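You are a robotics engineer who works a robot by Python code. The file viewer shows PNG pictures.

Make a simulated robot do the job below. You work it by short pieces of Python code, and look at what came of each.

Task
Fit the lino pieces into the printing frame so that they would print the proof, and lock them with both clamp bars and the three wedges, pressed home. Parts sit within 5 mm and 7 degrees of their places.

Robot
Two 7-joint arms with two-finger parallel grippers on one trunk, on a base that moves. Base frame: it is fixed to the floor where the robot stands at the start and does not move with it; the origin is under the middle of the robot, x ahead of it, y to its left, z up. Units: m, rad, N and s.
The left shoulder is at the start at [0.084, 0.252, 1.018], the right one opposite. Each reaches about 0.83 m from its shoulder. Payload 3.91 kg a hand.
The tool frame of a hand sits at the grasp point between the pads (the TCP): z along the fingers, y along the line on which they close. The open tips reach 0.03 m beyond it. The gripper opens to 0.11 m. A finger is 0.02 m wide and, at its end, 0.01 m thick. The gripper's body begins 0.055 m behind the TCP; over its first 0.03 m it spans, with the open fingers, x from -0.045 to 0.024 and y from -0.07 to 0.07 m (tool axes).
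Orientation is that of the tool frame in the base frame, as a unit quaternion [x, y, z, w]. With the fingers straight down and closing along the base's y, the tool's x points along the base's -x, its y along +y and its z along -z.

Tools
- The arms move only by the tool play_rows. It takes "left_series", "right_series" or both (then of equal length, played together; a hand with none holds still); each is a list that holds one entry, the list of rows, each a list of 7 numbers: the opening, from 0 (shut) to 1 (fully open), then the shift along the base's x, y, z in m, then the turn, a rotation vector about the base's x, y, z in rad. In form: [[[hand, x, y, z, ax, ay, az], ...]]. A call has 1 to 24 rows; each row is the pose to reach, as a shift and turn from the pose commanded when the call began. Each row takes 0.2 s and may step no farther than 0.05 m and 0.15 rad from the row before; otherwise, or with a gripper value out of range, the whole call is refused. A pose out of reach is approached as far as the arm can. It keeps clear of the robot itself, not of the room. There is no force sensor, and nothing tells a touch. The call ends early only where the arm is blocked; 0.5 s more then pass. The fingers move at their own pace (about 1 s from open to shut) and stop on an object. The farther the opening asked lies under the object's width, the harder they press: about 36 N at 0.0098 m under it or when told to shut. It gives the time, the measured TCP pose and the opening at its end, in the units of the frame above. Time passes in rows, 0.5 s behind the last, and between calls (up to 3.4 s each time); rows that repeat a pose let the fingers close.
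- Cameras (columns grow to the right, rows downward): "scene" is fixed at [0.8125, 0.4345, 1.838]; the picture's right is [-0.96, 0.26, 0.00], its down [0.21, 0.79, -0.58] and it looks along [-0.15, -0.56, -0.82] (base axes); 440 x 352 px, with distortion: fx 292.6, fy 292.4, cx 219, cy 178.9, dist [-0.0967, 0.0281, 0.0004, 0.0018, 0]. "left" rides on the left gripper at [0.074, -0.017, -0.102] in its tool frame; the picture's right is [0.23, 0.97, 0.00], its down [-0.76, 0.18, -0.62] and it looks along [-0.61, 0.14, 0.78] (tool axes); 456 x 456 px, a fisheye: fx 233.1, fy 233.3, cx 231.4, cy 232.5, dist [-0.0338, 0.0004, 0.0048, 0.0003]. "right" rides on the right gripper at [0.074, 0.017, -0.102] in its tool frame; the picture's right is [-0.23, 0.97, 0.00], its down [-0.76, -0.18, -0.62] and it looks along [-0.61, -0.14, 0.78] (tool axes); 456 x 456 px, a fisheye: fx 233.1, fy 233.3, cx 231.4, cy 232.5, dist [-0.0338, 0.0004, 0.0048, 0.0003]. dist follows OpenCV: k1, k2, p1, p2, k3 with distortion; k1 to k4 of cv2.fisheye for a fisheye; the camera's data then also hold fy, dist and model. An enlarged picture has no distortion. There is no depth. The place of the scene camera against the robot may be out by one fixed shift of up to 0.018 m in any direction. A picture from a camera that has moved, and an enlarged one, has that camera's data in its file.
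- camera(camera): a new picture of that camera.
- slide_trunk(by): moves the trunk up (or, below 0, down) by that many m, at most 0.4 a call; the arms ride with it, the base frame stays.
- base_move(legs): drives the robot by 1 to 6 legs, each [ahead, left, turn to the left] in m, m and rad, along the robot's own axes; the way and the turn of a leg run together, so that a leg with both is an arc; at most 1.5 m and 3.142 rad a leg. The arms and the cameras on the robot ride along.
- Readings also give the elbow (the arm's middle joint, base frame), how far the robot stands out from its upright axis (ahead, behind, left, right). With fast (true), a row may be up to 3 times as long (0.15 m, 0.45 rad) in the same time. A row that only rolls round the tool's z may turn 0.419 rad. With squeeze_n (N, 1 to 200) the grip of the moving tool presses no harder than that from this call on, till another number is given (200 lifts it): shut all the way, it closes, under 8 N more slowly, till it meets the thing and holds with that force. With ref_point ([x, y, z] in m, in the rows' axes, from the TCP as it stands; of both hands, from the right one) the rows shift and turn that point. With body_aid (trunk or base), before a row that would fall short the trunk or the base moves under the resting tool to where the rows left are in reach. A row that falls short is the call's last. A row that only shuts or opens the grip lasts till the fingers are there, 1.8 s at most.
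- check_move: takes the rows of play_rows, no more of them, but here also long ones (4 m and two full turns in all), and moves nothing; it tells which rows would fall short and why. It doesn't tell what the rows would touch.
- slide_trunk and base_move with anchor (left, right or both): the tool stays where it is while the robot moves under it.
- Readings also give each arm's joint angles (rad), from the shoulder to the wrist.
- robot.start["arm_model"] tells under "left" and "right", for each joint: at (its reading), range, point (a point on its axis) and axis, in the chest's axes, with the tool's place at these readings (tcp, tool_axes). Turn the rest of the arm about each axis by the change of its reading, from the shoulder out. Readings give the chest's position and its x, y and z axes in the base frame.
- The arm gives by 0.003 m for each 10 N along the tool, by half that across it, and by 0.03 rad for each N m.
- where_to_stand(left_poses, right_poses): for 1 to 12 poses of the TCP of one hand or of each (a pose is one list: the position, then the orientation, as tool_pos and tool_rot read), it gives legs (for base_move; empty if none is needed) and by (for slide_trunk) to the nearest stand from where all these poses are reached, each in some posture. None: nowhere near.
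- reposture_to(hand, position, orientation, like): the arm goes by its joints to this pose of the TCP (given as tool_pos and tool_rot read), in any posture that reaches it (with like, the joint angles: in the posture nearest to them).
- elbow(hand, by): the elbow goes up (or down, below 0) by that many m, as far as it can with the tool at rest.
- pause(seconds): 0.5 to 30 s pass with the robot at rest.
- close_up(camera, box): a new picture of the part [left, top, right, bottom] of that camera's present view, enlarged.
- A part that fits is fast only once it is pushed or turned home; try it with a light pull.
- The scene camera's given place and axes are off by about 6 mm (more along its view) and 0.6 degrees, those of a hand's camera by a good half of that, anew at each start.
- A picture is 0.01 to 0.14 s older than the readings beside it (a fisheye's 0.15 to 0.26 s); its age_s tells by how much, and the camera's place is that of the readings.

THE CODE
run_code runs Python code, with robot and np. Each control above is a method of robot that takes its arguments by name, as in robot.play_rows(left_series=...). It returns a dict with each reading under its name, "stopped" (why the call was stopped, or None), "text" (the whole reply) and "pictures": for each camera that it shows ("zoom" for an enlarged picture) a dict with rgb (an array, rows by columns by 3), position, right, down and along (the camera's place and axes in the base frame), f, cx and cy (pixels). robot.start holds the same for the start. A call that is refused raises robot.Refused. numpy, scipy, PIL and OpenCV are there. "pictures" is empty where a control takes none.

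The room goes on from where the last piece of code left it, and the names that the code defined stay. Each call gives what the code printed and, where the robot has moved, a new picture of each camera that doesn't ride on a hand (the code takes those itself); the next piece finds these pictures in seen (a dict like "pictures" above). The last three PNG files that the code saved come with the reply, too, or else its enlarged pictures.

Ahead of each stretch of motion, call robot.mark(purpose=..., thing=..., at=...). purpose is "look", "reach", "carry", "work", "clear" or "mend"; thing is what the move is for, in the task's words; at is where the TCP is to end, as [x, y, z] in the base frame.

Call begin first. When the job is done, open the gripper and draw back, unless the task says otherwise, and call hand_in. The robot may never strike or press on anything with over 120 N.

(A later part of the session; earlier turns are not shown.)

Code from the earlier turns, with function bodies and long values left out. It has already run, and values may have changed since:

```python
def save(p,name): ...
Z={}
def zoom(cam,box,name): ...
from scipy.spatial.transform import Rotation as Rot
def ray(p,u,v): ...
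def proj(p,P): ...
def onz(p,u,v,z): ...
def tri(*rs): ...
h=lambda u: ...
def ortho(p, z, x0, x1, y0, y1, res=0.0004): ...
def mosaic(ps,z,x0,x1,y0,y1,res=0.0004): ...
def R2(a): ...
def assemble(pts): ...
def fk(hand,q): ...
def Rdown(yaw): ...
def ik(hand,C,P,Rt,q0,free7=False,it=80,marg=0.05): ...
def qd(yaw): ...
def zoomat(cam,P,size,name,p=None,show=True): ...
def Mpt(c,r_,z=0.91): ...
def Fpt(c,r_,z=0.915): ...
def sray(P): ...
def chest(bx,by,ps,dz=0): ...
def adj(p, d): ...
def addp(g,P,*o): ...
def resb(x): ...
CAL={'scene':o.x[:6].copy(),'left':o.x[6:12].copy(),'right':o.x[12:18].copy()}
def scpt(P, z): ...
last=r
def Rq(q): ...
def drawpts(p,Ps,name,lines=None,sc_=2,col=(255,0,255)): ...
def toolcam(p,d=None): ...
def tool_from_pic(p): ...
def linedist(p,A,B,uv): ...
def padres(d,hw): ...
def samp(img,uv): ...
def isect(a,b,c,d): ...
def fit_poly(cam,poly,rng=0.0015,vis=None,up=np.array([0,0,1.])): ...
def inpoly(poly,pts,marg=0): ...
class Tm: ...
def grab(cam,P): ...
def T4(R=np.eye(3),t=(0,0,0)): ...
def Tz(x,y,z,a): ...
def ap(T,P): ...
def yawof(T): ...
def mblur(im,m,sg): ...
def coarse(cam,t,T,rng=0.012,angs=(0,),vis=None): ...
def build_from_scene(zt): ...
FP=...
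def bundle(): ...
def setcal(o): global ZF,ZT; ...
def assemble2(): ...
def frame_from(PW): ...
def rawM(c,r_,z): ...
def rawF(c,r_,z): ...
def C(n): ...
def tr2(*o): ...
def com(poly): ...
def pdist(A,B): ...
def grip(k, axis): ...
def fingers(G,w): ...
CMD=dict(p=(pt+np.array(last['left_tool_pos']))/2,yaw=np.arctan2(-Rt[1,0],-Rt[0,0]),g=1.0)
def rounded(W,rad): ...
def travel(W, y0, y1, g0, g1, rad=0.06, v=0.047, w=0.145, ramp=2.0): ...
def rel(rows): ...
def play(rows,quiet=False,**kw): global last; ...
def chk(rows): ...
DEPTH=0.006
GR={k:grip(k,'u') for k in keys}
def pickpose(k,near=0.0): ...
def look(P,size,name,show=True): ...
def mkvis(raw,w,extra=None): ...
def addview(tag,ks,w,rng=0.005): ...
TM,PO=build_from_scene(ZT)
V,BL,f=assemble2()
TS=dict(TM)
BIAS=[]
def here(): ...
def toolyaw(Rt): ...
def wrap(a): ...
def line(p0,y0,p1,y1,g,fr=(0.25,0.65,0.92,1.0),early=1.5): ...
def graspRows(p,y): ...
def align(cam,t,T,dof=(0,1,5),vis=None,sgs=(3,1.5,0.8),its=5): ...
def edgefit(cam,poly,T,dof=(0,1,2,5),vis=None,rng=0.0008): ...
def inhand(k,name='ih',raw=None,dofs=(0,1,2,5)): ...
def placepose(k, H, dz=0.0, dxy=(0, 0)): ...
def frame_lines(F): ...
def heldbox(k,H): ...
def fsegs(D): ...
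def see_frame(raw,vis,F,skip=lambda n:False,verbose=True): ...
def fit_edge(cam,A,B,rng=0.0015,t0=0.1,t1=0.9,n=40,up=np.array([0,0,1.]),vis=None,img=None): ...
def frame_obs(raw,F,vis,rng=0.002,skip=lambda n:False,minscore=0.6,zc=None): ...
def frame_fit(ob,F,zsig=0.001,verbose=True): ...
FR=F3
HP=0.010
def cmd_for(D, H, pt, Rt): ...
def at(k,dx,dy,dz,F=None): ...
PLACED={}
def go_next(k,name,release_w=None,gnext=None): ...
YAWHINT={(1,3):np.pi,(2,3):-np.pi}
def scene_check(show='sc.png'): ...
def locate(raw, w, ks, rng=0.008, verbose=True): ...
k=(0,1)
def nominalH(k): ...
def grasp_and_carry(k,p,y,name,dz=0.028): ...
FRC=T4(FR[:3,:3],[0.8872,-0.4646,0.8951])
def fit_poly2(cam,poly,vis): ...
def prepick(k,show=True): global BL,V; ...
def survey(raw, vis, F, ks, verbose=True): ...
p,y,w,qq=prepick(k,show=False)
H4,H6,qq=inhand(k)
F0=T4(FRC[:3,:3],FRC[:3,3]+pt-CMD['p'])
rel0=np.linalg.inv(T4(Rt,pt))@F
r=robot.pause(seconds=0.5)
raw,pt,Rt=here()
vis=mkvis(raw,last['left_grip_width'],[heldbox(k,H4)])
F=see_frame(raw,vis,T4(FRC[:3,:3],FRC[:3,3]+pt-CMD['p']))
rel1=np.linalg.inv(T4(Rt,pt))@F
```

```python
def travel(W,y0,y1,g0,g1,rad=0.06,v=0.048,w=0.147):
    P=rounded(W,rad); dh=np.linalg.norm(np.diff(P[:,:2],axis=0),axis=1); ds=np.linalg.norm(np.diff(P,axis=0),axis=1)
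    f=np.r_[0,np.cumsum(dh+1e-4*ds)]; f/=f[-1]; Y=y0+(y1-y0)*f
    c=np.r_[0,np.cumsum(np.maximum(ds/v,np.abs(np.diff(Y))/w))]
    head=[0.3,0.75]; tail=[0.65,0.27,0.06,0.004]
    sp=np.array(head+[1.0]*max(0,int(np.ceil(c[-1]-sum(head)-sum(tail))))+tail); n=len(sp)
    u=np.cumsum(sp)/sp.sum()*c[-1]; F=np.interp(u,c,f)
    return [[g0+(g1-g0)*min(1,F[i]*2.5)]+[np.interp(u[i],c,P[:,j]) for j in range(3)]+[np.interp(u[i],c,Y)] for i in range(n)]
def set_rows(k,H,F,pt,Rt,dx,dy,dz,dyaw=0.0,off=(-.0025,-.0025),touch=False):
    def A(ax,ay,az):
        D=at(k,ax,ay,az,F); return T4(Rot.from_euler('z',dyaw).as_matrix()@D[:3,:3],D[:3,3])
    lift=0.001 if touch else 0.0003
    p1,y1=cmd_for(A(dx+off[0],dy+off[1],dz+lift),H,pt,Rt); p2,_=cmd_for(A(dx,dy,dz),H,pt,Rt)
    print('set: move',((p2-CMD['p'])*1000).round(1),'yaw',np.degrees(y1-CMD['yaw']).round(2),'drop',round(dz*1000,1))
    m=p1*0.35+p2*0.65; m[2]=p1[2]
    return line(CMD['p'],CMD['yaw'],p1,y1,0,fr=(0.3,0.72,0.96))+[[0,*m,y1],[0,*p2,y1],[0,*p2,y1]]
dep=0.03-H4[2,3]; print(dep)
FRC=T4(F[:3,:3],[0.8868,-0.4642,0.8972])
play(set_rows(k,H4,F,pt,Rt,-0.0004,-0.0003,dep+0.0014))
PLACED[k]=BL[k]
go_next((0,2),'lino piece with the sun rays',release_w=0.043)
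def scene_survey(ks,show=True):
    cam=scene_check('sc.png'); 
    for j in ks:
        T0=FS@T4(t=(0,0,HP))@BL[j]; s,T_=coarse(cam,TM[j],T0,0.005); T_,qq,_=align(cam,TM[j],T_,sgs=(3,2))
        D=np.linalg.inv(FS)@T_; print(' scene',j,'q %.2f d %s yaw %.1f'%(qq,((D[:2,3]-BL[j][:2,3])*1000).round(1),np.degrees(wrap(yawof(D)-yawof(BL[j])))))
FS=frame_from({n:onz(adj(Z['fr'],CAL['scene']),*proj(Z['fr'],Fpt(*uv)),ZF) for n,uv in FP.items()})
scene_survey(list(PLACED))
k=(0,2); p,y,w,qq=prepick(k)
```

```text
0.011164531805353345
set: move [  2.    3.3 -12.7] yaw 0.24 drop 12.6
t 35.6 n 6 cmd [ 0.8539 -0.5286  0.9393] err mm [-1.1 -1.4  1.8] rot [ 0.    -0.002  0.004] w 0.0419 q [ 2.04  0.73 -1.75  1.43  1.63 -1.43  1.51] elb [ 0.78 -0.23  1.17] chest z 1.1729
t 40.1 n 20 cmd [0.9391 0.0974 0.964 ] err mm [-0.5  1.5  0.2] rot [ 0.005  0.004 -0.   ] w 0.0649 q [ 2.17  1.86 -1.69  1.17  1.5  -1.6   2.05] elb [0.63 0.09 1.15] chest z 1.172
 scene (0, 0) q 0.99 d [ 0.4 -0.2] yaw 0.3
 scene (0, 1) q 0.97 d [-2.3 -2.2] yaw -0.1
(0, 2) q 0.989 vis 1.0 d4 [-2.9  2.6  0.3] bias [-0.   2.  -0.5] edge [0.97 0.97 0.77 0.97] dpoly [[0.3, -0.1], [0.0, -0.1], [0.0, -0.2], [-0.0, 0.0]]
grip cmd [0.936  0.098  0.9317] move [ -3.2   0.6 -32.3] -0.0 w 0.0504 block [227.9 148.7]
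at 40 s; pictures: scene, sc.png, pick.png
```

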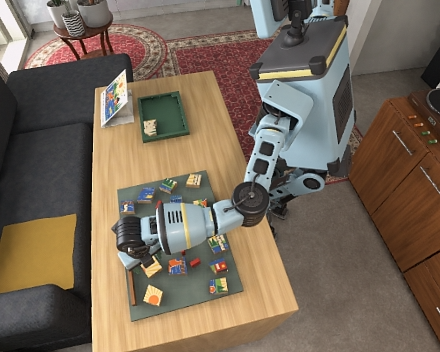

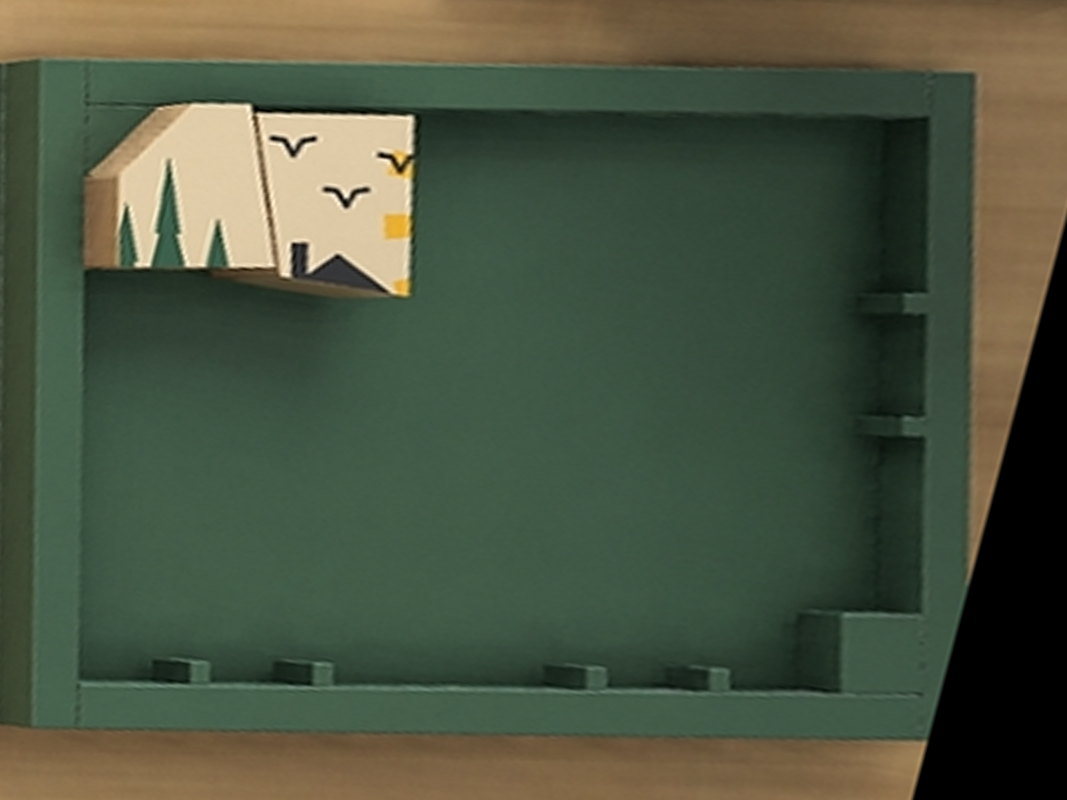

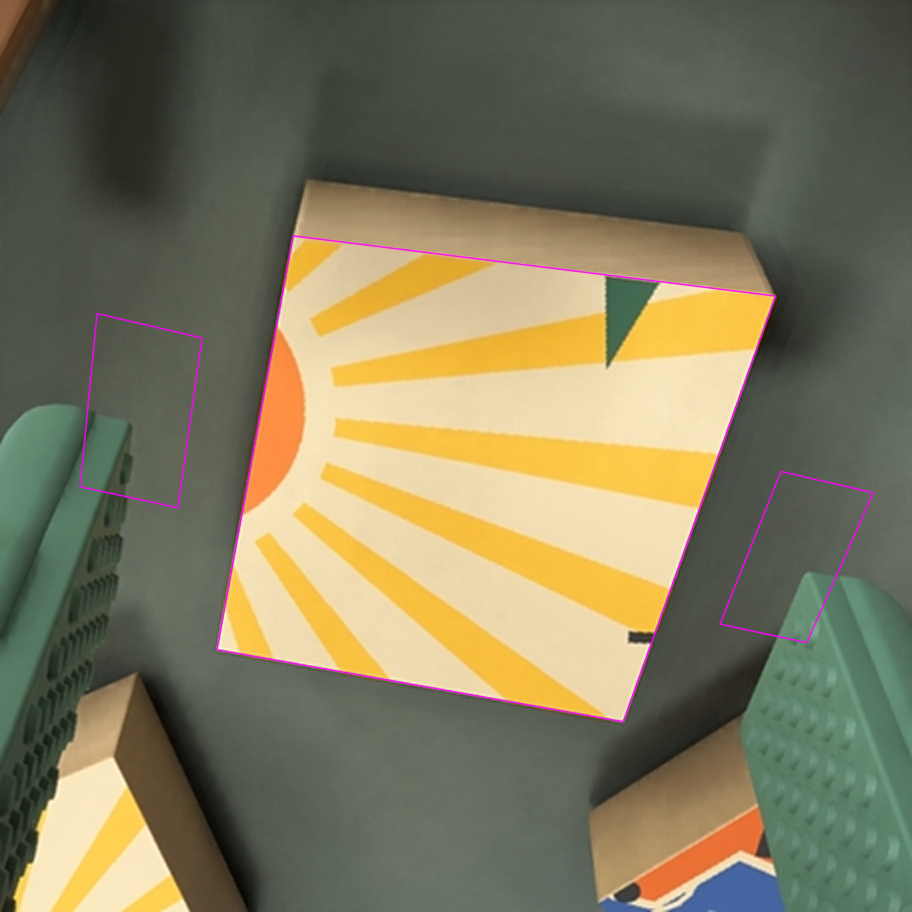

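```python
def graspRows(p,y): return line(CMD['p'],CMD['yaw'],p,y,CMD['g'],fr=(0.3,0.72,0.96,1.0))+[[0.0,*p,y]]
def hover_look(k,show=True):
    H4,H6,qq=inhand(k); raw,pt,Rt=here()
    vis=mkvis(raw,last['left_grip_width'],[heldbox(k,H4)])
    def skip(n):
        if n[:3]=='far' and n[-1]!='9': return any(j[0]==0 and j[1]>=int(n[-1]) for j in PLACED) and n[3]=='I'
        if n[:5]=='leftI': return (int(n[-1]),0) in PLACED or (int(n[-1])+1,0) in PLACED
        return False
    F=see_frame(raw,vis,T4(FRC[:3,:3],FRC[:3,3]+pt-CMD['p']),skip); print('frame in cmd',(F[:3,3]-pt+CMD['p']).round(4),'bias',((pt-CMD['p'])*1000).round(1))
    sv=survey(raw,vis,F,list(PLACED))
    D=np.linalg.inv(F@T4(t=(0,0,HP)))@T4(Rt,pt)@H4; print('  held',k,'d',((D[:3,3]-BL[k][:3,3])*1000).round(2),'yaw',np.degrees(wrap(yawof(D)-yawof(BL[k]))).round(2),'depth',round((0.03-H4[2,3])*1000,1))
    if show: zoomat('left',(T4(Rt,pt)@H4)[:3,3]-[0,0,0.015],190,'f00',p=raw)
    return H4,F,pt,Rt,sv
grasp_and_carry(k,p,y,'lino piece with the sun rays')
H4,F,pt,Rt,sv=hover_look(k)
```

```text
t 42.3 n 5 cmd [0.936  0.098  0.9317] err mm [0.9 0.7 1. ] rot [0.002 0.003 0.   ] w 0.0493 q [ 2.21  1.86 -1.82  1.17  1.52 -1.51  2.05] elb [0.63 0.09 1.14] chest z 1.1728
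in hand (0, 2) vis 1.0 edges 4 
  q 0.980 d [-0.08 -0.22 -0.55] rot [-0.    0.   -0.12]
  q 0.980 d [-0.06 -0.24 -0.49] rot [-0.08  0.05 -0.09]
  q 0.174 d [-0.05 -0.24 -0.55] rot [-0.09  0.19 -0.13]
t 46.5 n 20 cmd [ 0.8557 -0.5774  0.9598] err mm [ 0.1 -1.2  0.8] rot [-0.002  0.     0.002] w 0.0493 q [ 2.04  0.58 -1.72  1.24  1.65 -1.48  1.37] elb [ 0.78 -0.28  1.18] chest z 1.1737
in hand (0, 2) vis 1.0 edges 4 
  q 0.969 d [-0.11 -0.13 -0.76] rot [ 0.    0.   -0.13]
  q 0.969 d [-0.13 -0.11 -0.82] rot [ 0.1   0.02 -0.14]
  q 0.099 d [-0.1  -0.21 -0.54] rot [-0.32 -0.05  0.03]
frame d [ 0.04 -0.09 -0.1   0.07] farI3 -0.0/-0.0 farO3 -0.1/-0.1 farI4 -0.0/0.1 farO4 -0.3/0.2 farO9 -0.1/0.0 leftO0 -0.2/-0.1 leftI1 -0.5/-0.3 leftO1 -0.1/0.0 leftI2 -0.3/-0.1 leftO2 0.1/0.2 rightO0 0.0/0.0 rightO1 0.1/0.1 rightO2 0.0/-0.0 rightO3 -0.0/-0.0 nearO0 0.2/-0.1 nearO1 -0.1/-0.0 nearO2 0.3/0.3
frame at [ 0.8872 -0.4645  0.8974] -0.69 n 17
frame in cmd [ 0.8868 -0.4643  0.8973] bias [ 0.4 -0.2  0.1]
  (0, 0) q 0.999/0.999 vis 0.98  d [0.71 0.57 0.  ] yaw 0.09 d [ 0.78  0.7  -0.17] yaw 0.10
  (0, 1) q 0.996/0.996 vis 0.43  d [-1.96 -1.32  0.  ] yaw -0.12 d [-1.75 -1.09 -0.53] yaw -0.15
  held (0, 2) d [-3.19 -2.93 27.74] yaw -0.09 depth 5.2
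at 47 s; pictures: scene, ih.png, f00.png
```

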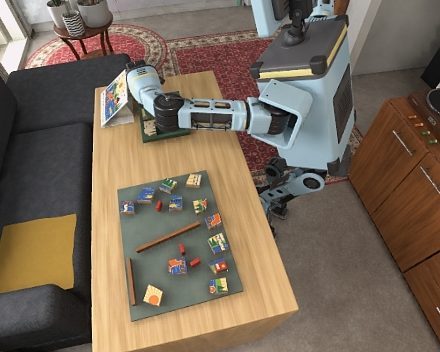

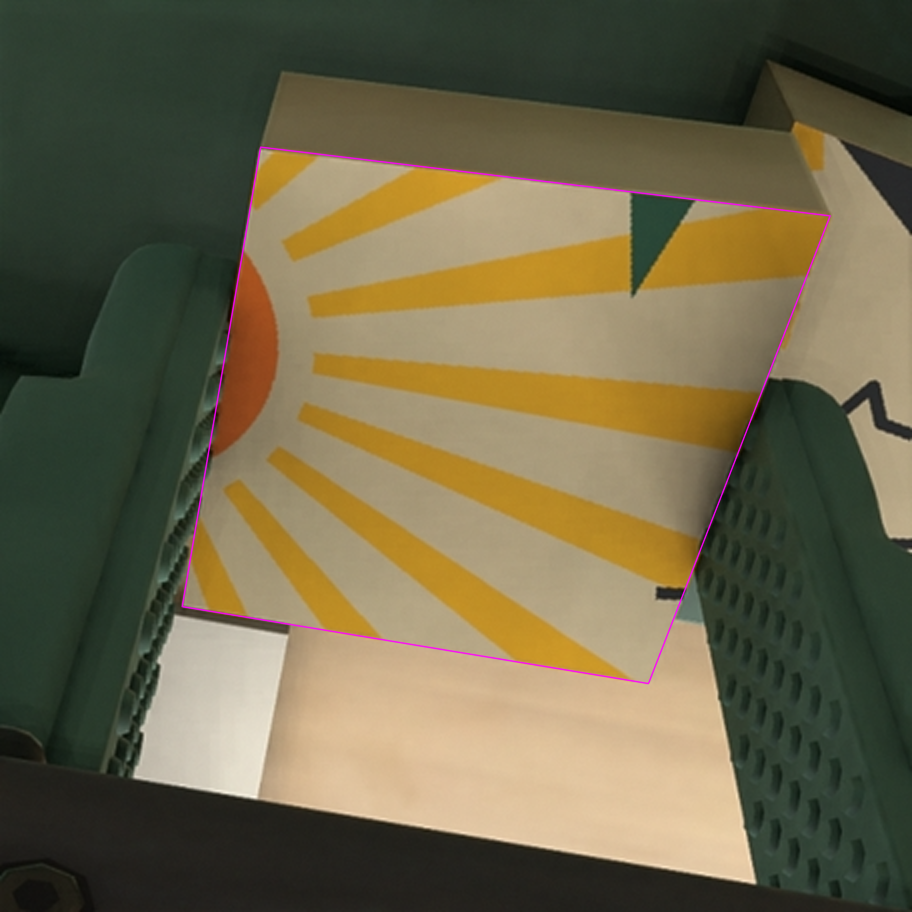

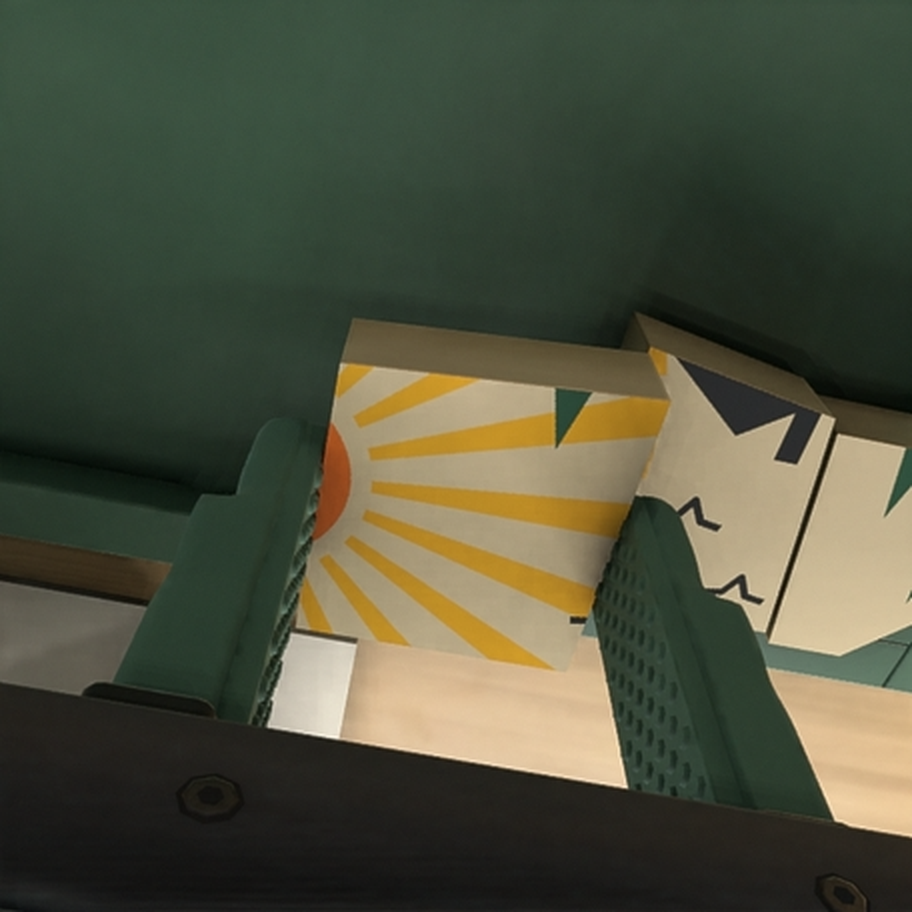

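```python
print('proof corner',tr2(('pr',577,409),('l_fr',430,732),('r2_fr',624,736)),tr2(('pr',541,44),('l_fr',0,662)))
dep=0.03-H4[2,3]
play(set_rows(k,H4,F,pt,Rt,0.0012,0.0010,dep+0.0022,off=(-.003,-.0042)))
H4,F,pt,Rt,sv=hover_look(k)
```

```text
proof corner (array([ 0.9311275 , -0.59384654,  0.99841196]), [0.0014, 0.0013, 0.0008]) (array([ 0.92560764, -0.81177229,  1.00099697]), [0.0095, 0.0095])
set: move [  4.4   3.9 -20.3] yaw 0.09 drop 7.4
t 47.9 n 6 cmd [ 0.8601 -0.5736  0.9395] err mm [-1.9 -1.7  3. ] rot [-0.002  0.     0.001] w 0.0497 q [ 2.    0.58 -1.72  1.23  1.63 -1.44  1.36] elb [ 0.77 -0.28  1.17] chest z 1.1738
in hand (0, 2) vis 1.0 edges 4 
  q 0.972 d [-0.1  -0.15 -0.73] rot [ 0.   -0.   -0.12]
  q 0.972 d [-0.12 -0.13 -0.77] rot [ 0.08  0.04 -0.12]
  q 0.153 d [-0.08 -0.22 -0.5 ] rot [-0.25 -0.11 -0.03]
frame d [ 0.01  0.01 -0.02 -0.04] farI3 -0.1/-0.0 farO3 -0.1/-0.1 farI4 -0.0/-0.0 farO4 0.2/0.1 farO9 -0.1/0.0 leftO0 0.1/0.1 leftI1 -0.4/-0.3 leftO1 -0.1/0.0 leftI2 -0.2/-0.2 leftO2 0.0/0.1 rightO0 0.1/0.1 rightO1 0.0/0.0 rightO2 -0.1/-0.1
frame at [ 0.886  -0.4626  0.8988] -0.66 n 13
frame in cmd [ 0.8887 -0.4631  0.897 ] bias [-2.7  0.5  1.8]
  (0, 0) q 0.999/0.999 vis 0.98  d [0.65 0.55 0.  ] yaw 0.23 d [0.54 0.37 0.22] yaw 0.20
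  (0, 1) q 0.957/0.960 vis 0.40  d [-1.    0.15  0.  ] yaw -0.21 d [-0.83  0.38 -0.42] yaw -0.16
  held (0, 2) d [-0.75 -0.13  7.71] yaw 0.06 depth 5.3
at 48 s; pictures: scene, ih.png, f00.png
```

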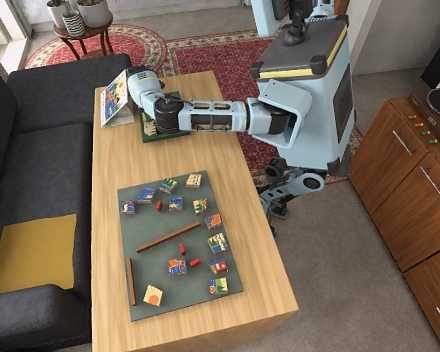

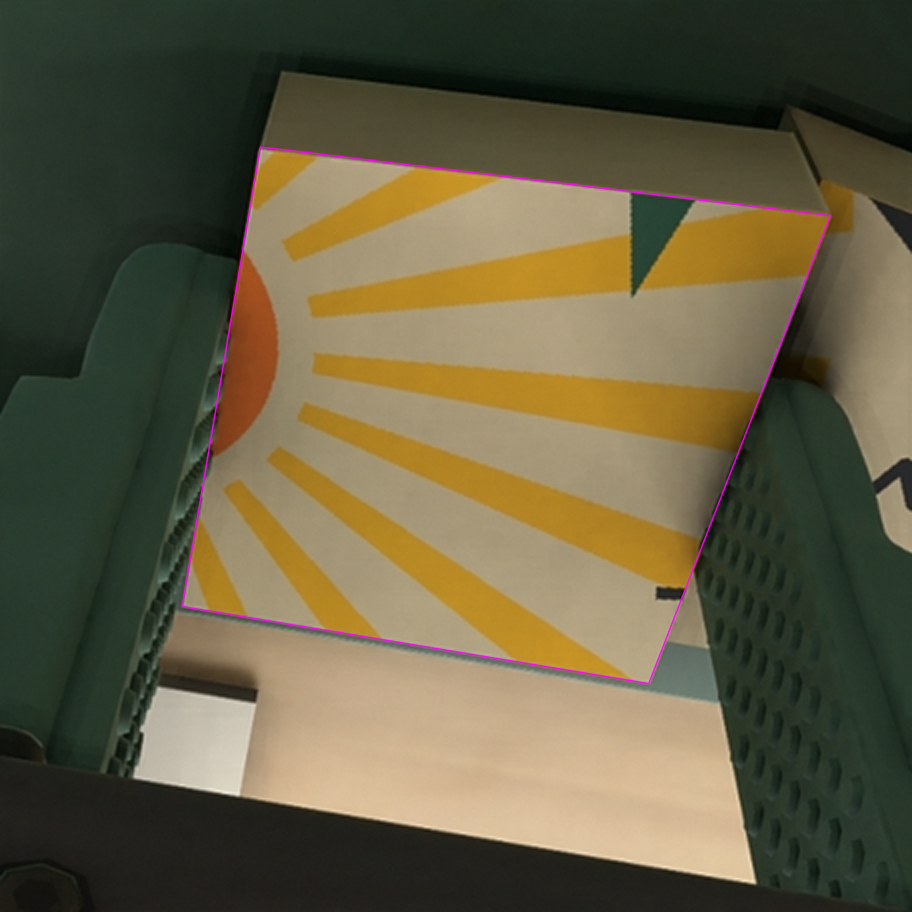

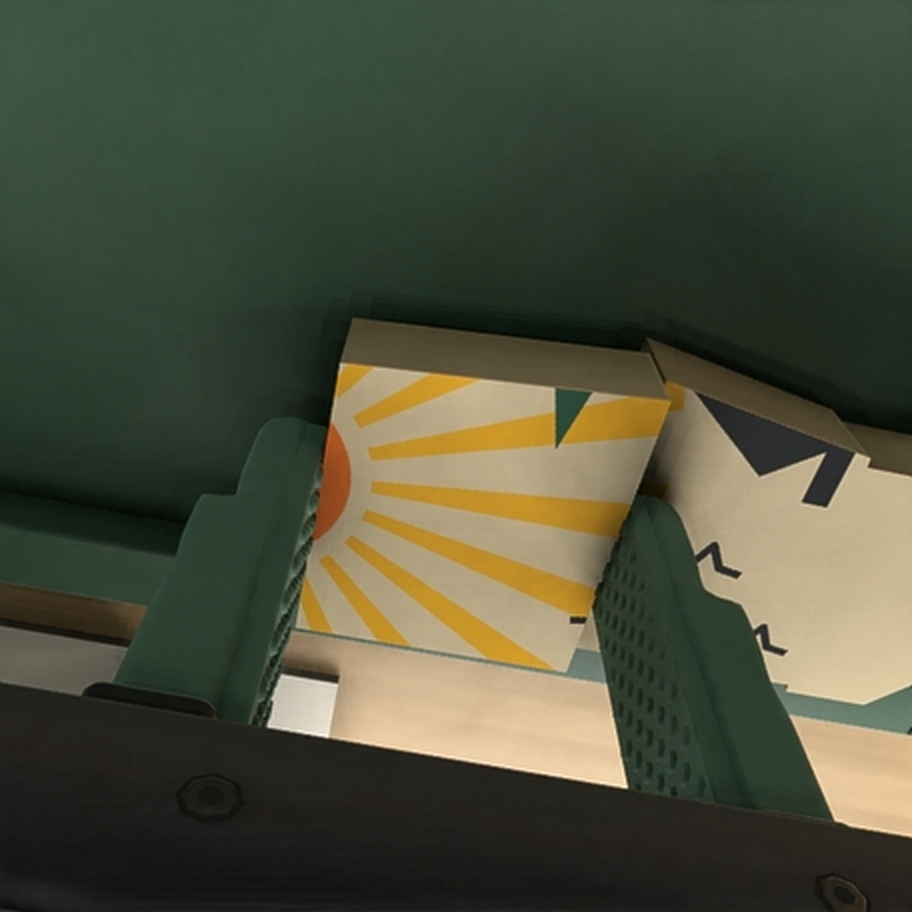

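```python
PLACED[k]=BL[k]
go_next((0,3),'lino piece with the sun',release_w=0.0505)
scene_survey(list(PLACED))
k=(0,3); p,y,w,qq=prepick(k)
```

```text
t 52.9 n 23 cmd [0.9407 0.1922 0.964 ] err mm [-0.6  1.   1.3] rot [-0.001  0.002  0.004] w 0.0601 q [ 2.13  1.76 -1.68  0.69  1.53 -1.57 -0.91] elb [0.66 0.07 1.15] chest z 1.171
 scene (0, 0) q 0.99 d [ 0.4 -0.2] yaw 0.4
 scene (0, 1) q 0.97 d [-0.8 -0.4] yaw 0.1
 scene (0, 2) q 0.98 d [-1.  -1.4] yaw 0.1
(0, 3) q 0.993 vis 1.0 d4 [-1.2  0.  -0.3] bias [-1.3  2.2  0.1] edge [0.97 0.98 0.95 0.96] dpoly [[0.1, -0.0], [-0.1, 0.0], [0.1, -0.0], [-0.2, -0.2]]
grip cmd [0.9409 0.1905 0.9306] move [  0.2  -1.7 -33.4] 0.0 w 0.0464 block [227.8 148.7]
at 53 s; pictures: scene, sc.png, pick.png
```

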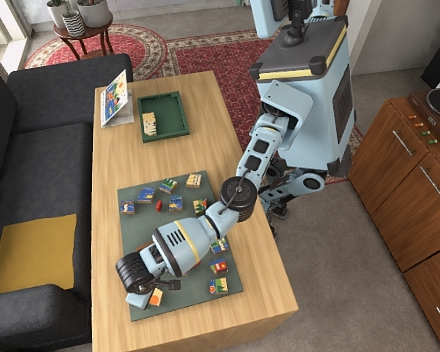

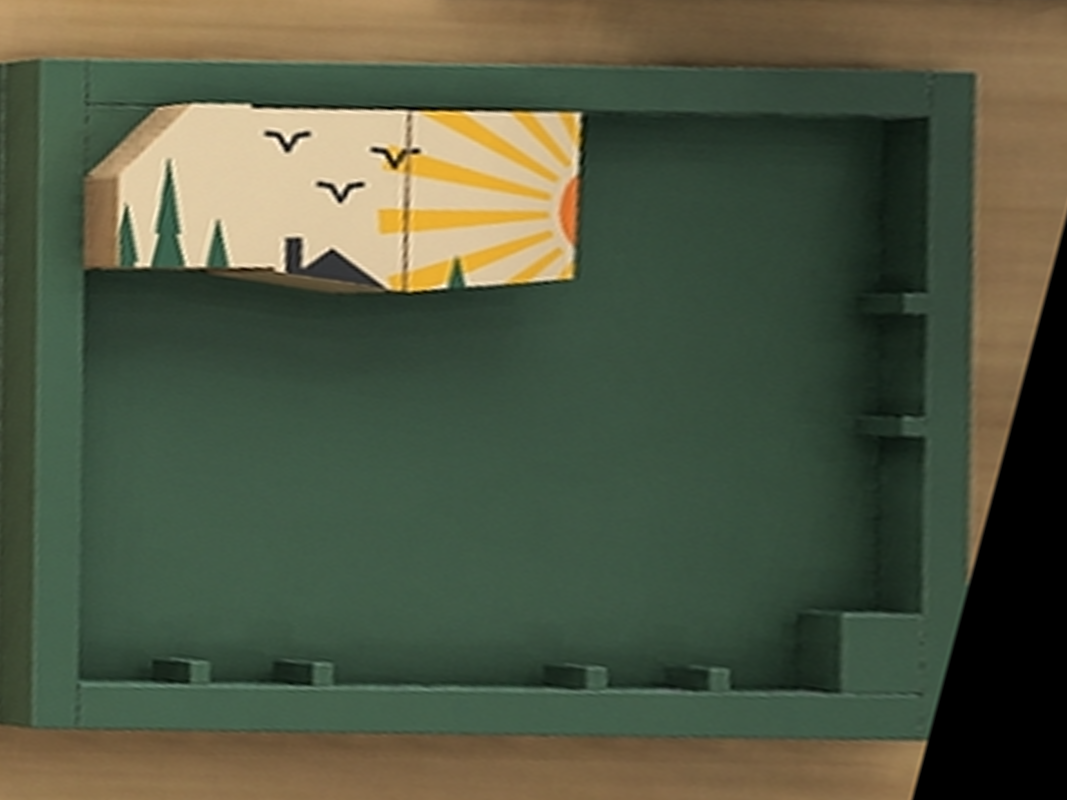

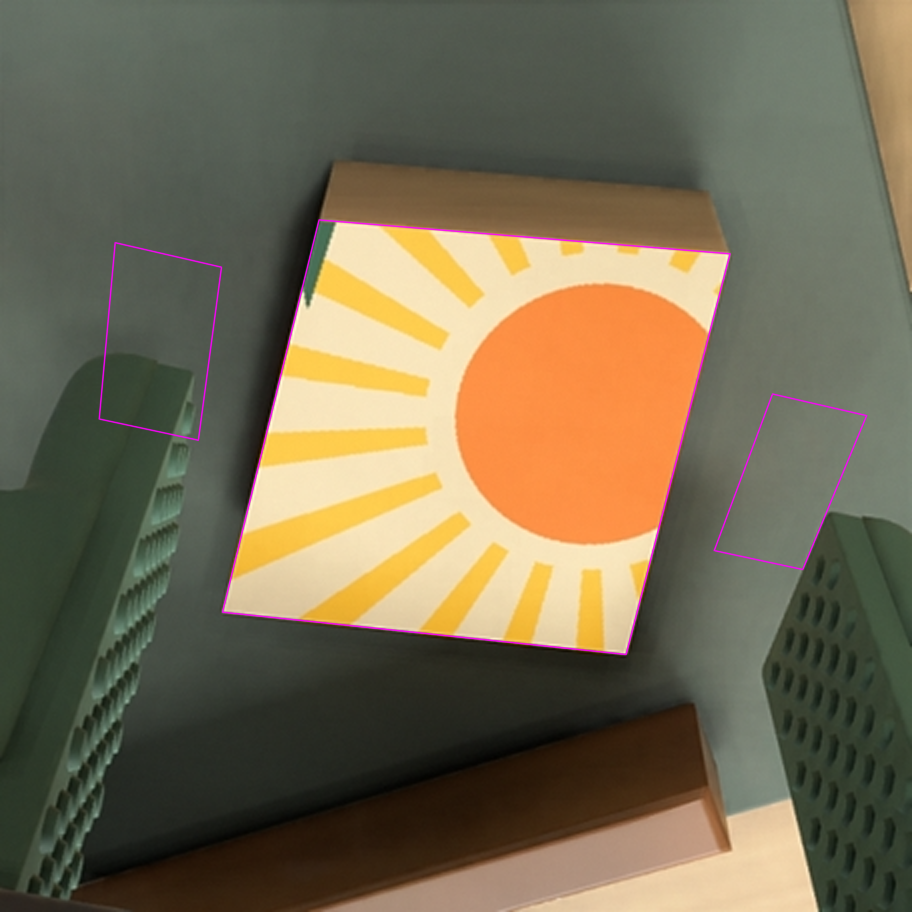

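```python
def do_set(k,H4,F,pt,Rt,sv,dx=0.0020,dy=0.0009,clear=0.0019):
    # neighbours' offsets decide how wide the way down must be
    Fi=np.linalg.inv(F@T4(t=(0,0,HP))); lo=np.zeros(2)
    for j,ax in (((k[0],k[1]-1),1),((k[0]-1,k[1]),0),((k[0]-1,k[1]+1),0)):
        if j in sv and sv[j][2]>0.9:
            D=Fi@sv[j][0]; lo[ax]=min(lo[ax],((ap(D,TM[j].poly)-ap(BL[j],TM[j].poly))[:,ax]).min())
    dep=0.03-H4[2,3]; touch=(k[1]==0)
    off=(lo[0]-0.0022-dx,lo[1]-0.0026-dy)
    play(set_rows(k,H4,F,pt,Rt,dx,dy,0.0005 if touch else dep+clear,off=off,touch=touch))
grasp_and_carry(k,p,y,'lino piece with the sun')
H4,F,pt,Rt,sv=hover_look(k,show=False)
do_set(k,H4,F,pt,Rt,sv)
H4,F,pt,Rt,sv=hover_look(k)
```

```text
t 55.2 n 5 cmd [0.9409 0.1905 0.9306] err mm [ 0.1 -0.3  0.5] rot [0.    0.    0.004] w 0.0454 q [ 2.13  1.75 -1.84  0.7   1.66 -1.46 -0.9 ] elb [0.66 0.07 1.15] chest z 1.171
in hand (0, 3) vis 1.0 edges 4 
  q 0.981 d [-0.57  0.67  1.18] rot [-0.    0.   -0.26]
  q 0.981 d [-0.5   0.64  1.05] rot [-0.11 -0.11 -0.27]
  q 0.865 d [-0.72  0.66  1.46] rot [0.6  0.08 0.13]
t 60.1 n 23 cmd [ 0.8536 -0.6252  0.958 ] err mm [-0.9  0.5  0.6] rot [ 0.004 -0.002  0.001] w 0.0454 q [ 2.02  0.41 -1.71  1.02  1.66 -1.48  1.23] elb [ 0.76 -0.33  1.17] chest z 1.1737
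in hand (0, 3) vis 1.0 edges 4 
  q 0.972 d [-0.46  0.59  1.12] rot [ 0.    0.   -0.23]
  q 0.973 d [-0.29  0.53  0.82] rot [-0.27 -0.22 -0.28]
  q 0.360 d [-0.35  0.5   1.32] rot [-0.53 -0.63 -0.35]
frame d [-0.09 -0.08  0.06 -0.4 ] farO0 0.1/0.1 farI4 -0.1/-0.1 farO9 -0.1/0.1 leftO0 -0.1/-0.0 leftI1 -0.1/0.0 leftO1 0.0/0.1 leftI2 -0.1/-0.1 leftO2 0.1/0.1 rightO0 0.3/0.3 rightO1 -0.2/-0.1 rightO2 -0.2/-0.2 rightO3 0.1/0.0 nearO1 -0.2/-0.2 nearO2 0.1/0.1
frame at [ 0.8878 -0.4653  0.8987] -0.84 n 14
frame in cmd [ 0.8877 -0.4649  0.8986] bias [ 0.1 -0.4  0.1]
  (0, 0) q 0.998/0.998 vis 1.00  d [0.67 0.49 0.  ] yaw 0.15 d [ 0.8   0.81 -0.31] yaw 0.18
  (0, 1) q 0.992/0.994 vis 1.00  d [-0.48  0.36  0.  ] yaw 0.09 d [-0.1   0.88 -0.74] yaw 0.01
  (0, 2) q 0.994/0.994 vis 0.54  d [-0.74 -0.48  0.  ] yaw 0.10 d [-0.45 -0.24 -0.66] yaw -0.01
  held (0, 3) d [-3.62 -2.25 26.57] yaw -0.15 depth 7.1
set: move [  5.7   3.1 -17.6] yaw 0.15 drop 9.0
t 61.4 n 6 cmd [ 0.8592 -0.6221  0.9405] err mm [-1.8 -0.9  0.4] rot [ 0.002 -0.     0.   ] w 0.0454 q [ 1.99  0.41 -1.7   1.    1.65 -1.46  1.22] elb [ 0.76 -0.33  1.16] chest z 1.1738
in hand (0, 3) vis 1.0 edges 4 
  q 0.970 d [-0.44  0.58  1.07] rot [-0.   -0.   -0.21]
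  q 0.972 d [-0.33  0.54  0.87] rot [-0.22 -0.14 -0.26]
  q 1.158 d [-0.75  0.63  1.68] rot [0.86 0.31 0.32]
frame d [-0.08 -0.01  0.01 -0.18] farO0 0.0/-0.0 farI4 0.7/0.7 farO4 -0.1/-0.1 farO9 -0.1/0.0 leftO0 -0.0/0.0 leftI1 -0.3/-0.2 leftO1 -0.1/0.0 leftI2 -0.1/0.0 leftO2 0.1/0.1 rightO0 0.1/0.0 rightO1 0.0/0.0 rightO2 -0.4/0.1 rightO3 -0.0/-0.0
frame at [ 0.8866 -0.4641  0.8988] -0.84 n 13
frame in cmd [ 0.8887 -0.464   0.8981] bias [-2.1 -0.1  0.7]
  (0, 0) q 0.998/0.998 vis 1.00  d [0.66 0.68 0.  ] yaw 0.16 d [ 0.83  1.1  -0.37] yaw 0.20
  (0, 1) q 0.994/0.994 vis 1.00  d [-0.45  0.56  0.  ] yaw 0.06 d [-0.24  0.86 -0.39] yaw 0.02
  (0, 2) q 0.973/0.973 vis 0.54  d [-0.61 -0.2   0.  ] yaw 0.04 d [-0.57 -0.16 -0.09] yaw 0.02
  held (0, 3) d [ 0.93 -0.1   9.47] yaw 0.26 depth 7.1
at 61 s; pictures: scene, ih.png, f00.png
```

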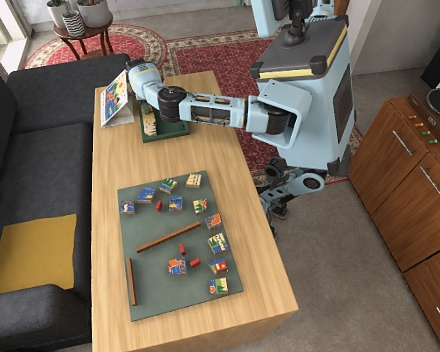

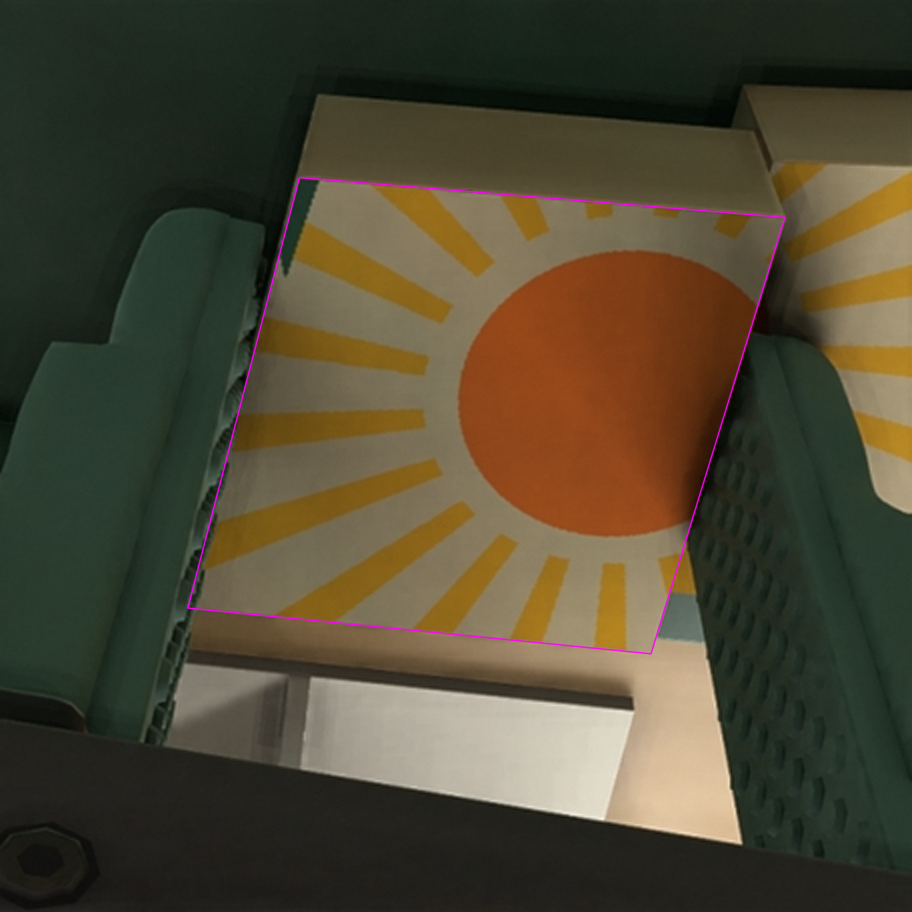

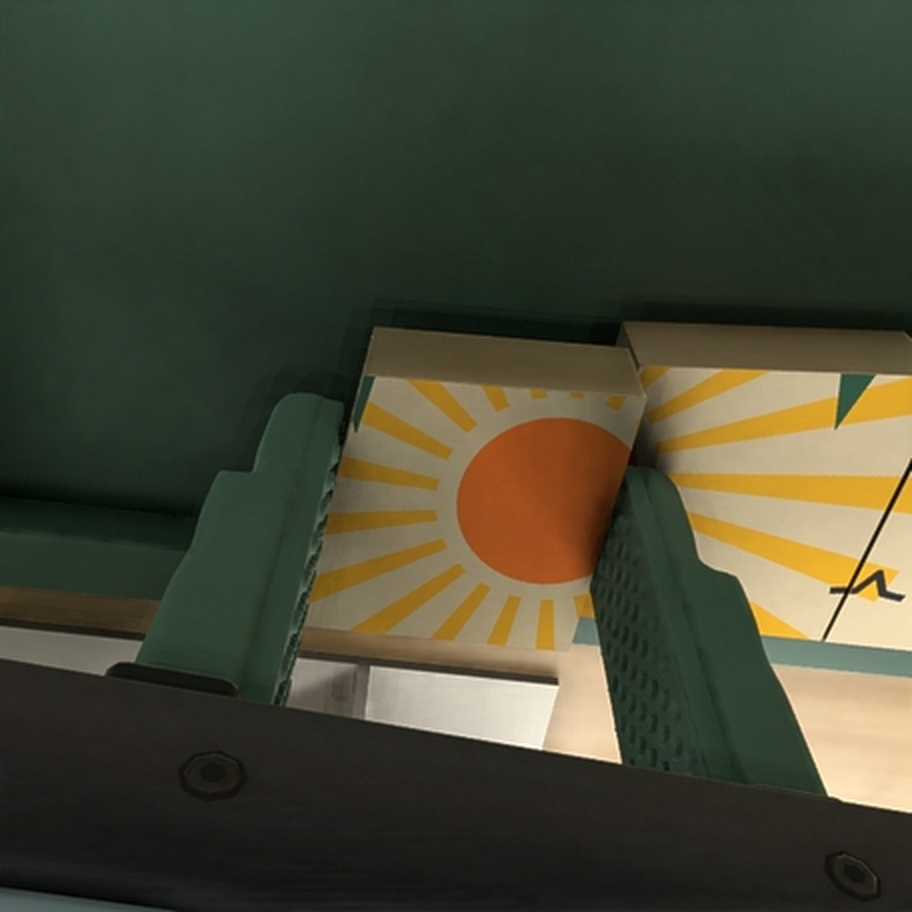

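```python
def nudge(dx,dy,dz,n=2):
    p=CMD['p']+FRC[:3,:3]@np.array([dx,dy,dz]); return [[CMD['g'],*p,CMD['yaw']]]*n
def go_next(k,name,release_w=None,pre=None):
    p,y,w=pickpose(k,near=YAWHINT.get(k,0.0)); hov=p+[-0.001,0,0.033]; g1=(w+0.014)/0.11; rows=list(pre or [])
    p0=np.array(rows[-1][1:4]) if rows else CMD['p'].copy(); g0=(release_w+0.009)/0.11
    rows+=[[g0,*p0,CMD['yaw']]]
    up=p0.copy(); up[2]=0.99; ov=hov.copy(); ov[2]=0.99
    tr=travel([p0,up,ov,hov],CMD['yaw'],y,g0,g1,rad=0.045)
    if not chk(tr): raise RuntimeError('reach')
    if len(tr)+len(rows)>24:
        robot.mark(purpose='clear',thing='lino piece',at=p0.tolist()); play(rows,quiet=True); rows=[]
    robot.mark(purpose='reach',thing=name,at=p.tolist())
    play(rows+tr)
PLACED[k]=BL[k]
go_next((0,4),'lino piece with the birch top',release_w=0.0464,pre=nudge(-.0012,.0009,-.001))
scene_survey(list(PLACED))
k=(0,4); p,y,w,qq=prepick(k)
```

```text
t 66.1 n 22 cmd [ 0.7303 -0.1953  0.964 ] err mm [-1.4  1.4  1.9] rot [-0.005  0.001 -0.005] w 0.0607 q [ 2.12  1.89 -1.71  2.44  1.53 -1.59 -0.75] elb [0.62 0.09 1.15] chest z 1.1714
 scene (0, 0) q 0.99 d [ 0.4 -0.2] yaw 0.4
 scene (0, 1) q 0.97 d [-0.7 -0.4] yaw 0.1
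 scene (0, 2) q 0.98 d [-0.9 -1.7] yaw -0.2
 scene (0, 3) q 0.99 d [-0.  -2.5] yaw 0.3
(0, 4) q 0.988 vis 1.0 d4 [-2.4 -0.1 -1.3] bias [-1.2  2.6  0.8] edge [0.95 0.97 0.9  0.94] dpoly [[-0.1, 0.0], [0.0, -0.0], [0.0, -0.1], [-0.2, -0.2]]
grip cmd [ 0.7306 -0.1984  0.9288] move [  0.3  -3.1 -35.2] 0.3 w 0.0465 block [227.8 148.7]
at 66 s; pictures: scene, sc.png, pick.png
```

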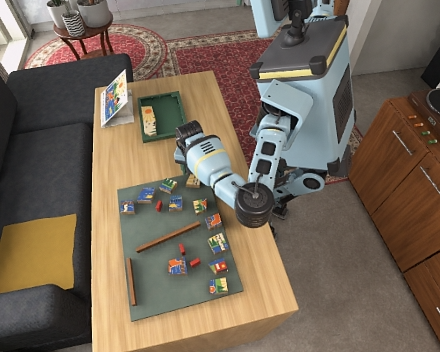

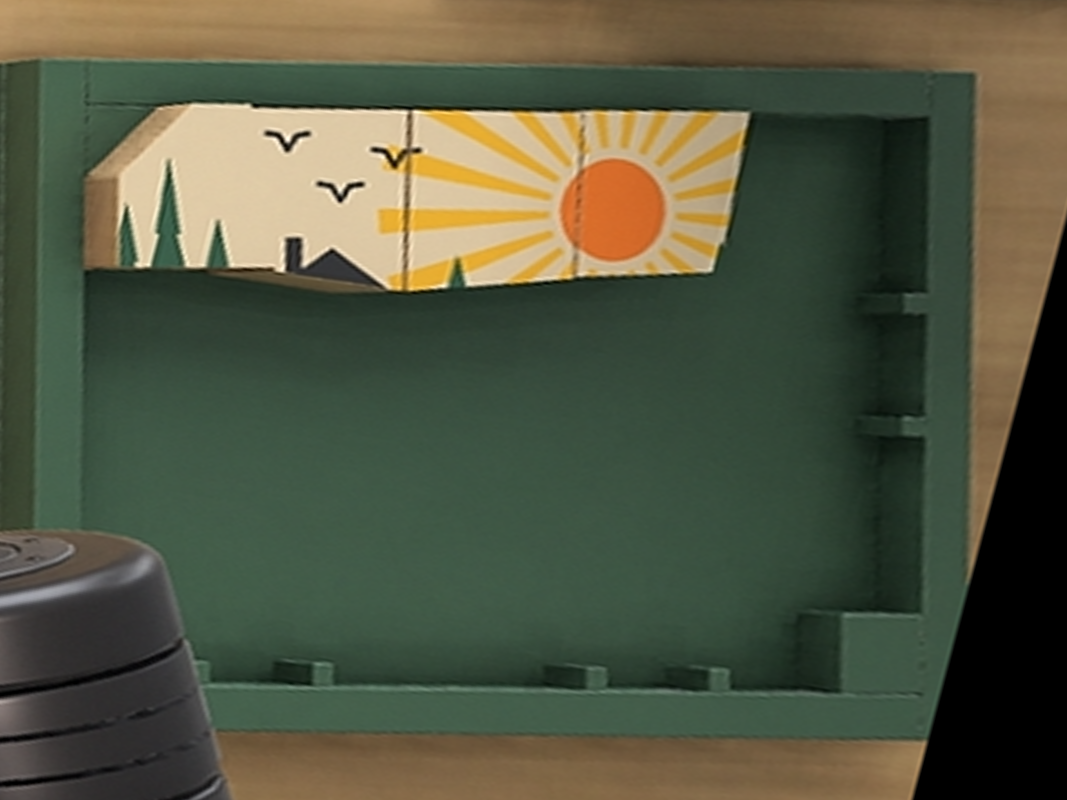

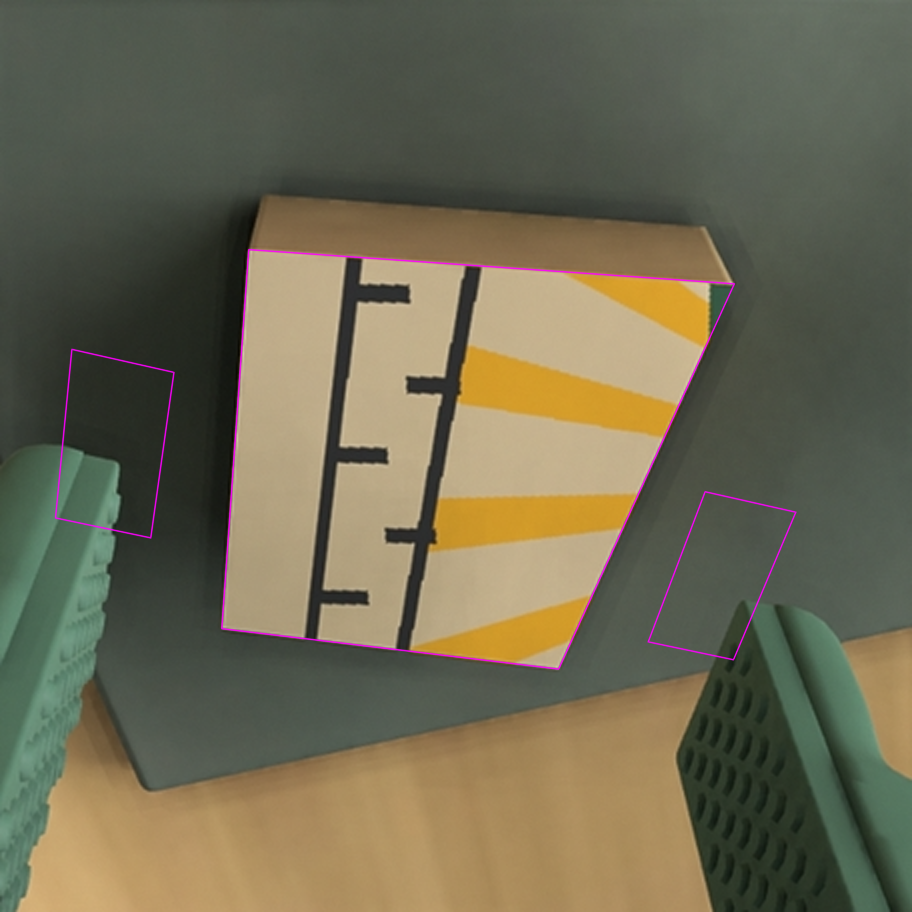

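```python
grasp_and_carry(k,p,y,'lino piece with the birch top')
H4,F,pt,Rt,sv=hover_look(k,show=False)
do_set(k,H4,F,pt,Rt,sv,dx=0.0013,dy=0.0015,clear=0.0015)
H4,F,pt,Rt,sv=hover_look(k)
```

```text
t 68.5 n 5 cmd [ 0.7306 -0.1984  0.9288] err mm [-0.6  0.5  0.1] rot [-0.007  0.003  0.002] w 0.0447 q [ 2.09  1.87 -1.83  2.43  1.43 -1.48 -0.72] elb [0.63 0.09 1.15] chest z 1.1717
in hand (0, 4) vis 1.0 edges 4 
  q 0.968 d [0.26 0.36 2.3 ] rot [-0.    0.   -0.72]
  q 0.968 d [0.29 0.46 2.51] rot [ 0.33 -0.02 -0.71]
  q 0.198 d [0.35 0.53 2.65] rot [ 0.38 -0.09 -0.65]
t 72.4 n 19 cmd [ 0.8633 -0.6725  0.9569] err mm [0.2 1.4 2. ] rot [ 0.002 -0.     0.002] w 0.0447 q [ 1.99  0.18 -1.69  0.6   1.66 -1.51  1.08] elb [ 0.72 -0.4   1.17] chest z 1.1737
in hand (0, 4) vis 1.0 edges 4 
  q 0.979 d [0.27 0.38 2.4 ] rot [-0.   -0.   -0.71]
  q 0.979 d [0.3  0.46 2.56] rot [ 0.15 -0.23 -0.68]
  q 0.124 d [0.23 0.35 2.45] rot [ 0.32 -0.53 -0.66]
frame d [-0.11  0.14  0.01  1.22] farO0 -0.0/0.0 farO1 0.1/0.1 farO9 -0.2/-0.0 leftO0 0.5/-0.2 leftI1 -0.3/-0.2 leftO1 -0.1/-0.0 leftI2 -0.1/0.0 leftO2 0.0/0.1 rightO0 0.1/0.1 rightO1 0.1/-0.2 rightO2 -0.2/-0.0 rightO3 0.0/0.0
frame at [ 0.886  -0.465   0.8991] -0.71 n 12
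frame in cmd [ 0.8871 -0.4664  0.8976] bias [-1.1  1.4  1.6]
  (0, 0) q 0.998/0.998 vis 1.00  d [0.7  0.49 0.  ] yaw 0.02 d [ 0.89  1.22 -0.55] yaw 0.07
  (0, 1) q 0.982/0.983 vis 1.00  d [-0.27  0.46  0.  ] yaw 0.02 d [ 0.01  1.11 -0.65] yaw -0.04
  (0, 2) q 0.993/0.994 vis 1.00  d [-0.54 -0.48  0.  ] yaw -0.30 d [-0.37 -0.26 -0.41] yaw -0.33
  (0, 3) q 0.991/0.992 vis 0.54  d [ 0.18 -1.21  0.  ] yaw 0.07 d [ 0.51 -0.88 -0.81] yaw 0.08
  held (0, 4) d [-3.72 -0.69 27.73] yaw -0.06 depth 8.4
set: move [  5.    2.1 -17.8] yaw 0.06 drop 9.9
t 73.8 n 6 cmd [ 0.8683 -0.6703  0.9391] err mm [0.5 1.8 2.9] rot [0.002 0.002 0.001] w 0.0447 q [ 1.96  0.16 -1.68  0.55  1.65 -1.49  1.05] elb [ 0.71 -0.41  1.16] chest z 1.1738
in hand (0, 4) vis 1.0 edges 4 
  q 0.970 d [0.27 0.39 2.41] rot [ 0.    0.   -0.72]
  q 0.970 d [0.3  0.48 2.59] rot [ 0.15 -0.29 -0.68]
  q 0.074 d [0.29 0.43 2.59] rot [ 0.5  -0.18 -0.65]
frame d [-0.02 -0.05 -0.01  0.07] farO0 -0.0/0.1 farO1 0.1/0.1 farO9 -0.2/-0.0 leftO0 -0.5/0.1 leftI1 -0.3/-0.1 leftO1 -0.0/0.2 leftI2 0.1/0.2 rightO0 0.1/0.0 rightO1 0.5/-0.2 rightO2 -0.1/-0.1 rightO3 -0.0/-0.0
frame at [ 0.8876 -0.4624  0.8994] -0.71 n 11
frame in cmd [ 0.8881 -0.464   0.8974] bias [-0.6  1.6  2. ]
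  (0, 0) q 0.998/0.998 vis 1.00  d [0.76 0.48 0.  ] yaw -0.07 d [ 0.77  0.54 -0.04] yaw -0.07
  (0, 1) q 0.982/0.983 vis 1.00  d [-0.21  0.4   0.  ] yaw -0.05 d [ 0.05  1.02 -0.54] yaw -0.10
  (0, 2) q 0.992/0.993 vis 1.00  d [-0.43  0.73  0.  ] yaw -0.23 d [-0.21  1.05 -0.51] yaw -0.28
  (0, 3) q 0.985/0.987 vis 0.65  d [0.74 0.88 0.  ] yaw -0.23 d [ 1.22  1.43 -1.11] yaw -0.18
  held (0, 4) d [ 0.28 -0.92 10.07] yaw -0.06 depth 8.4
at 74 s; pictures: scene, ih.png, f00.png
```

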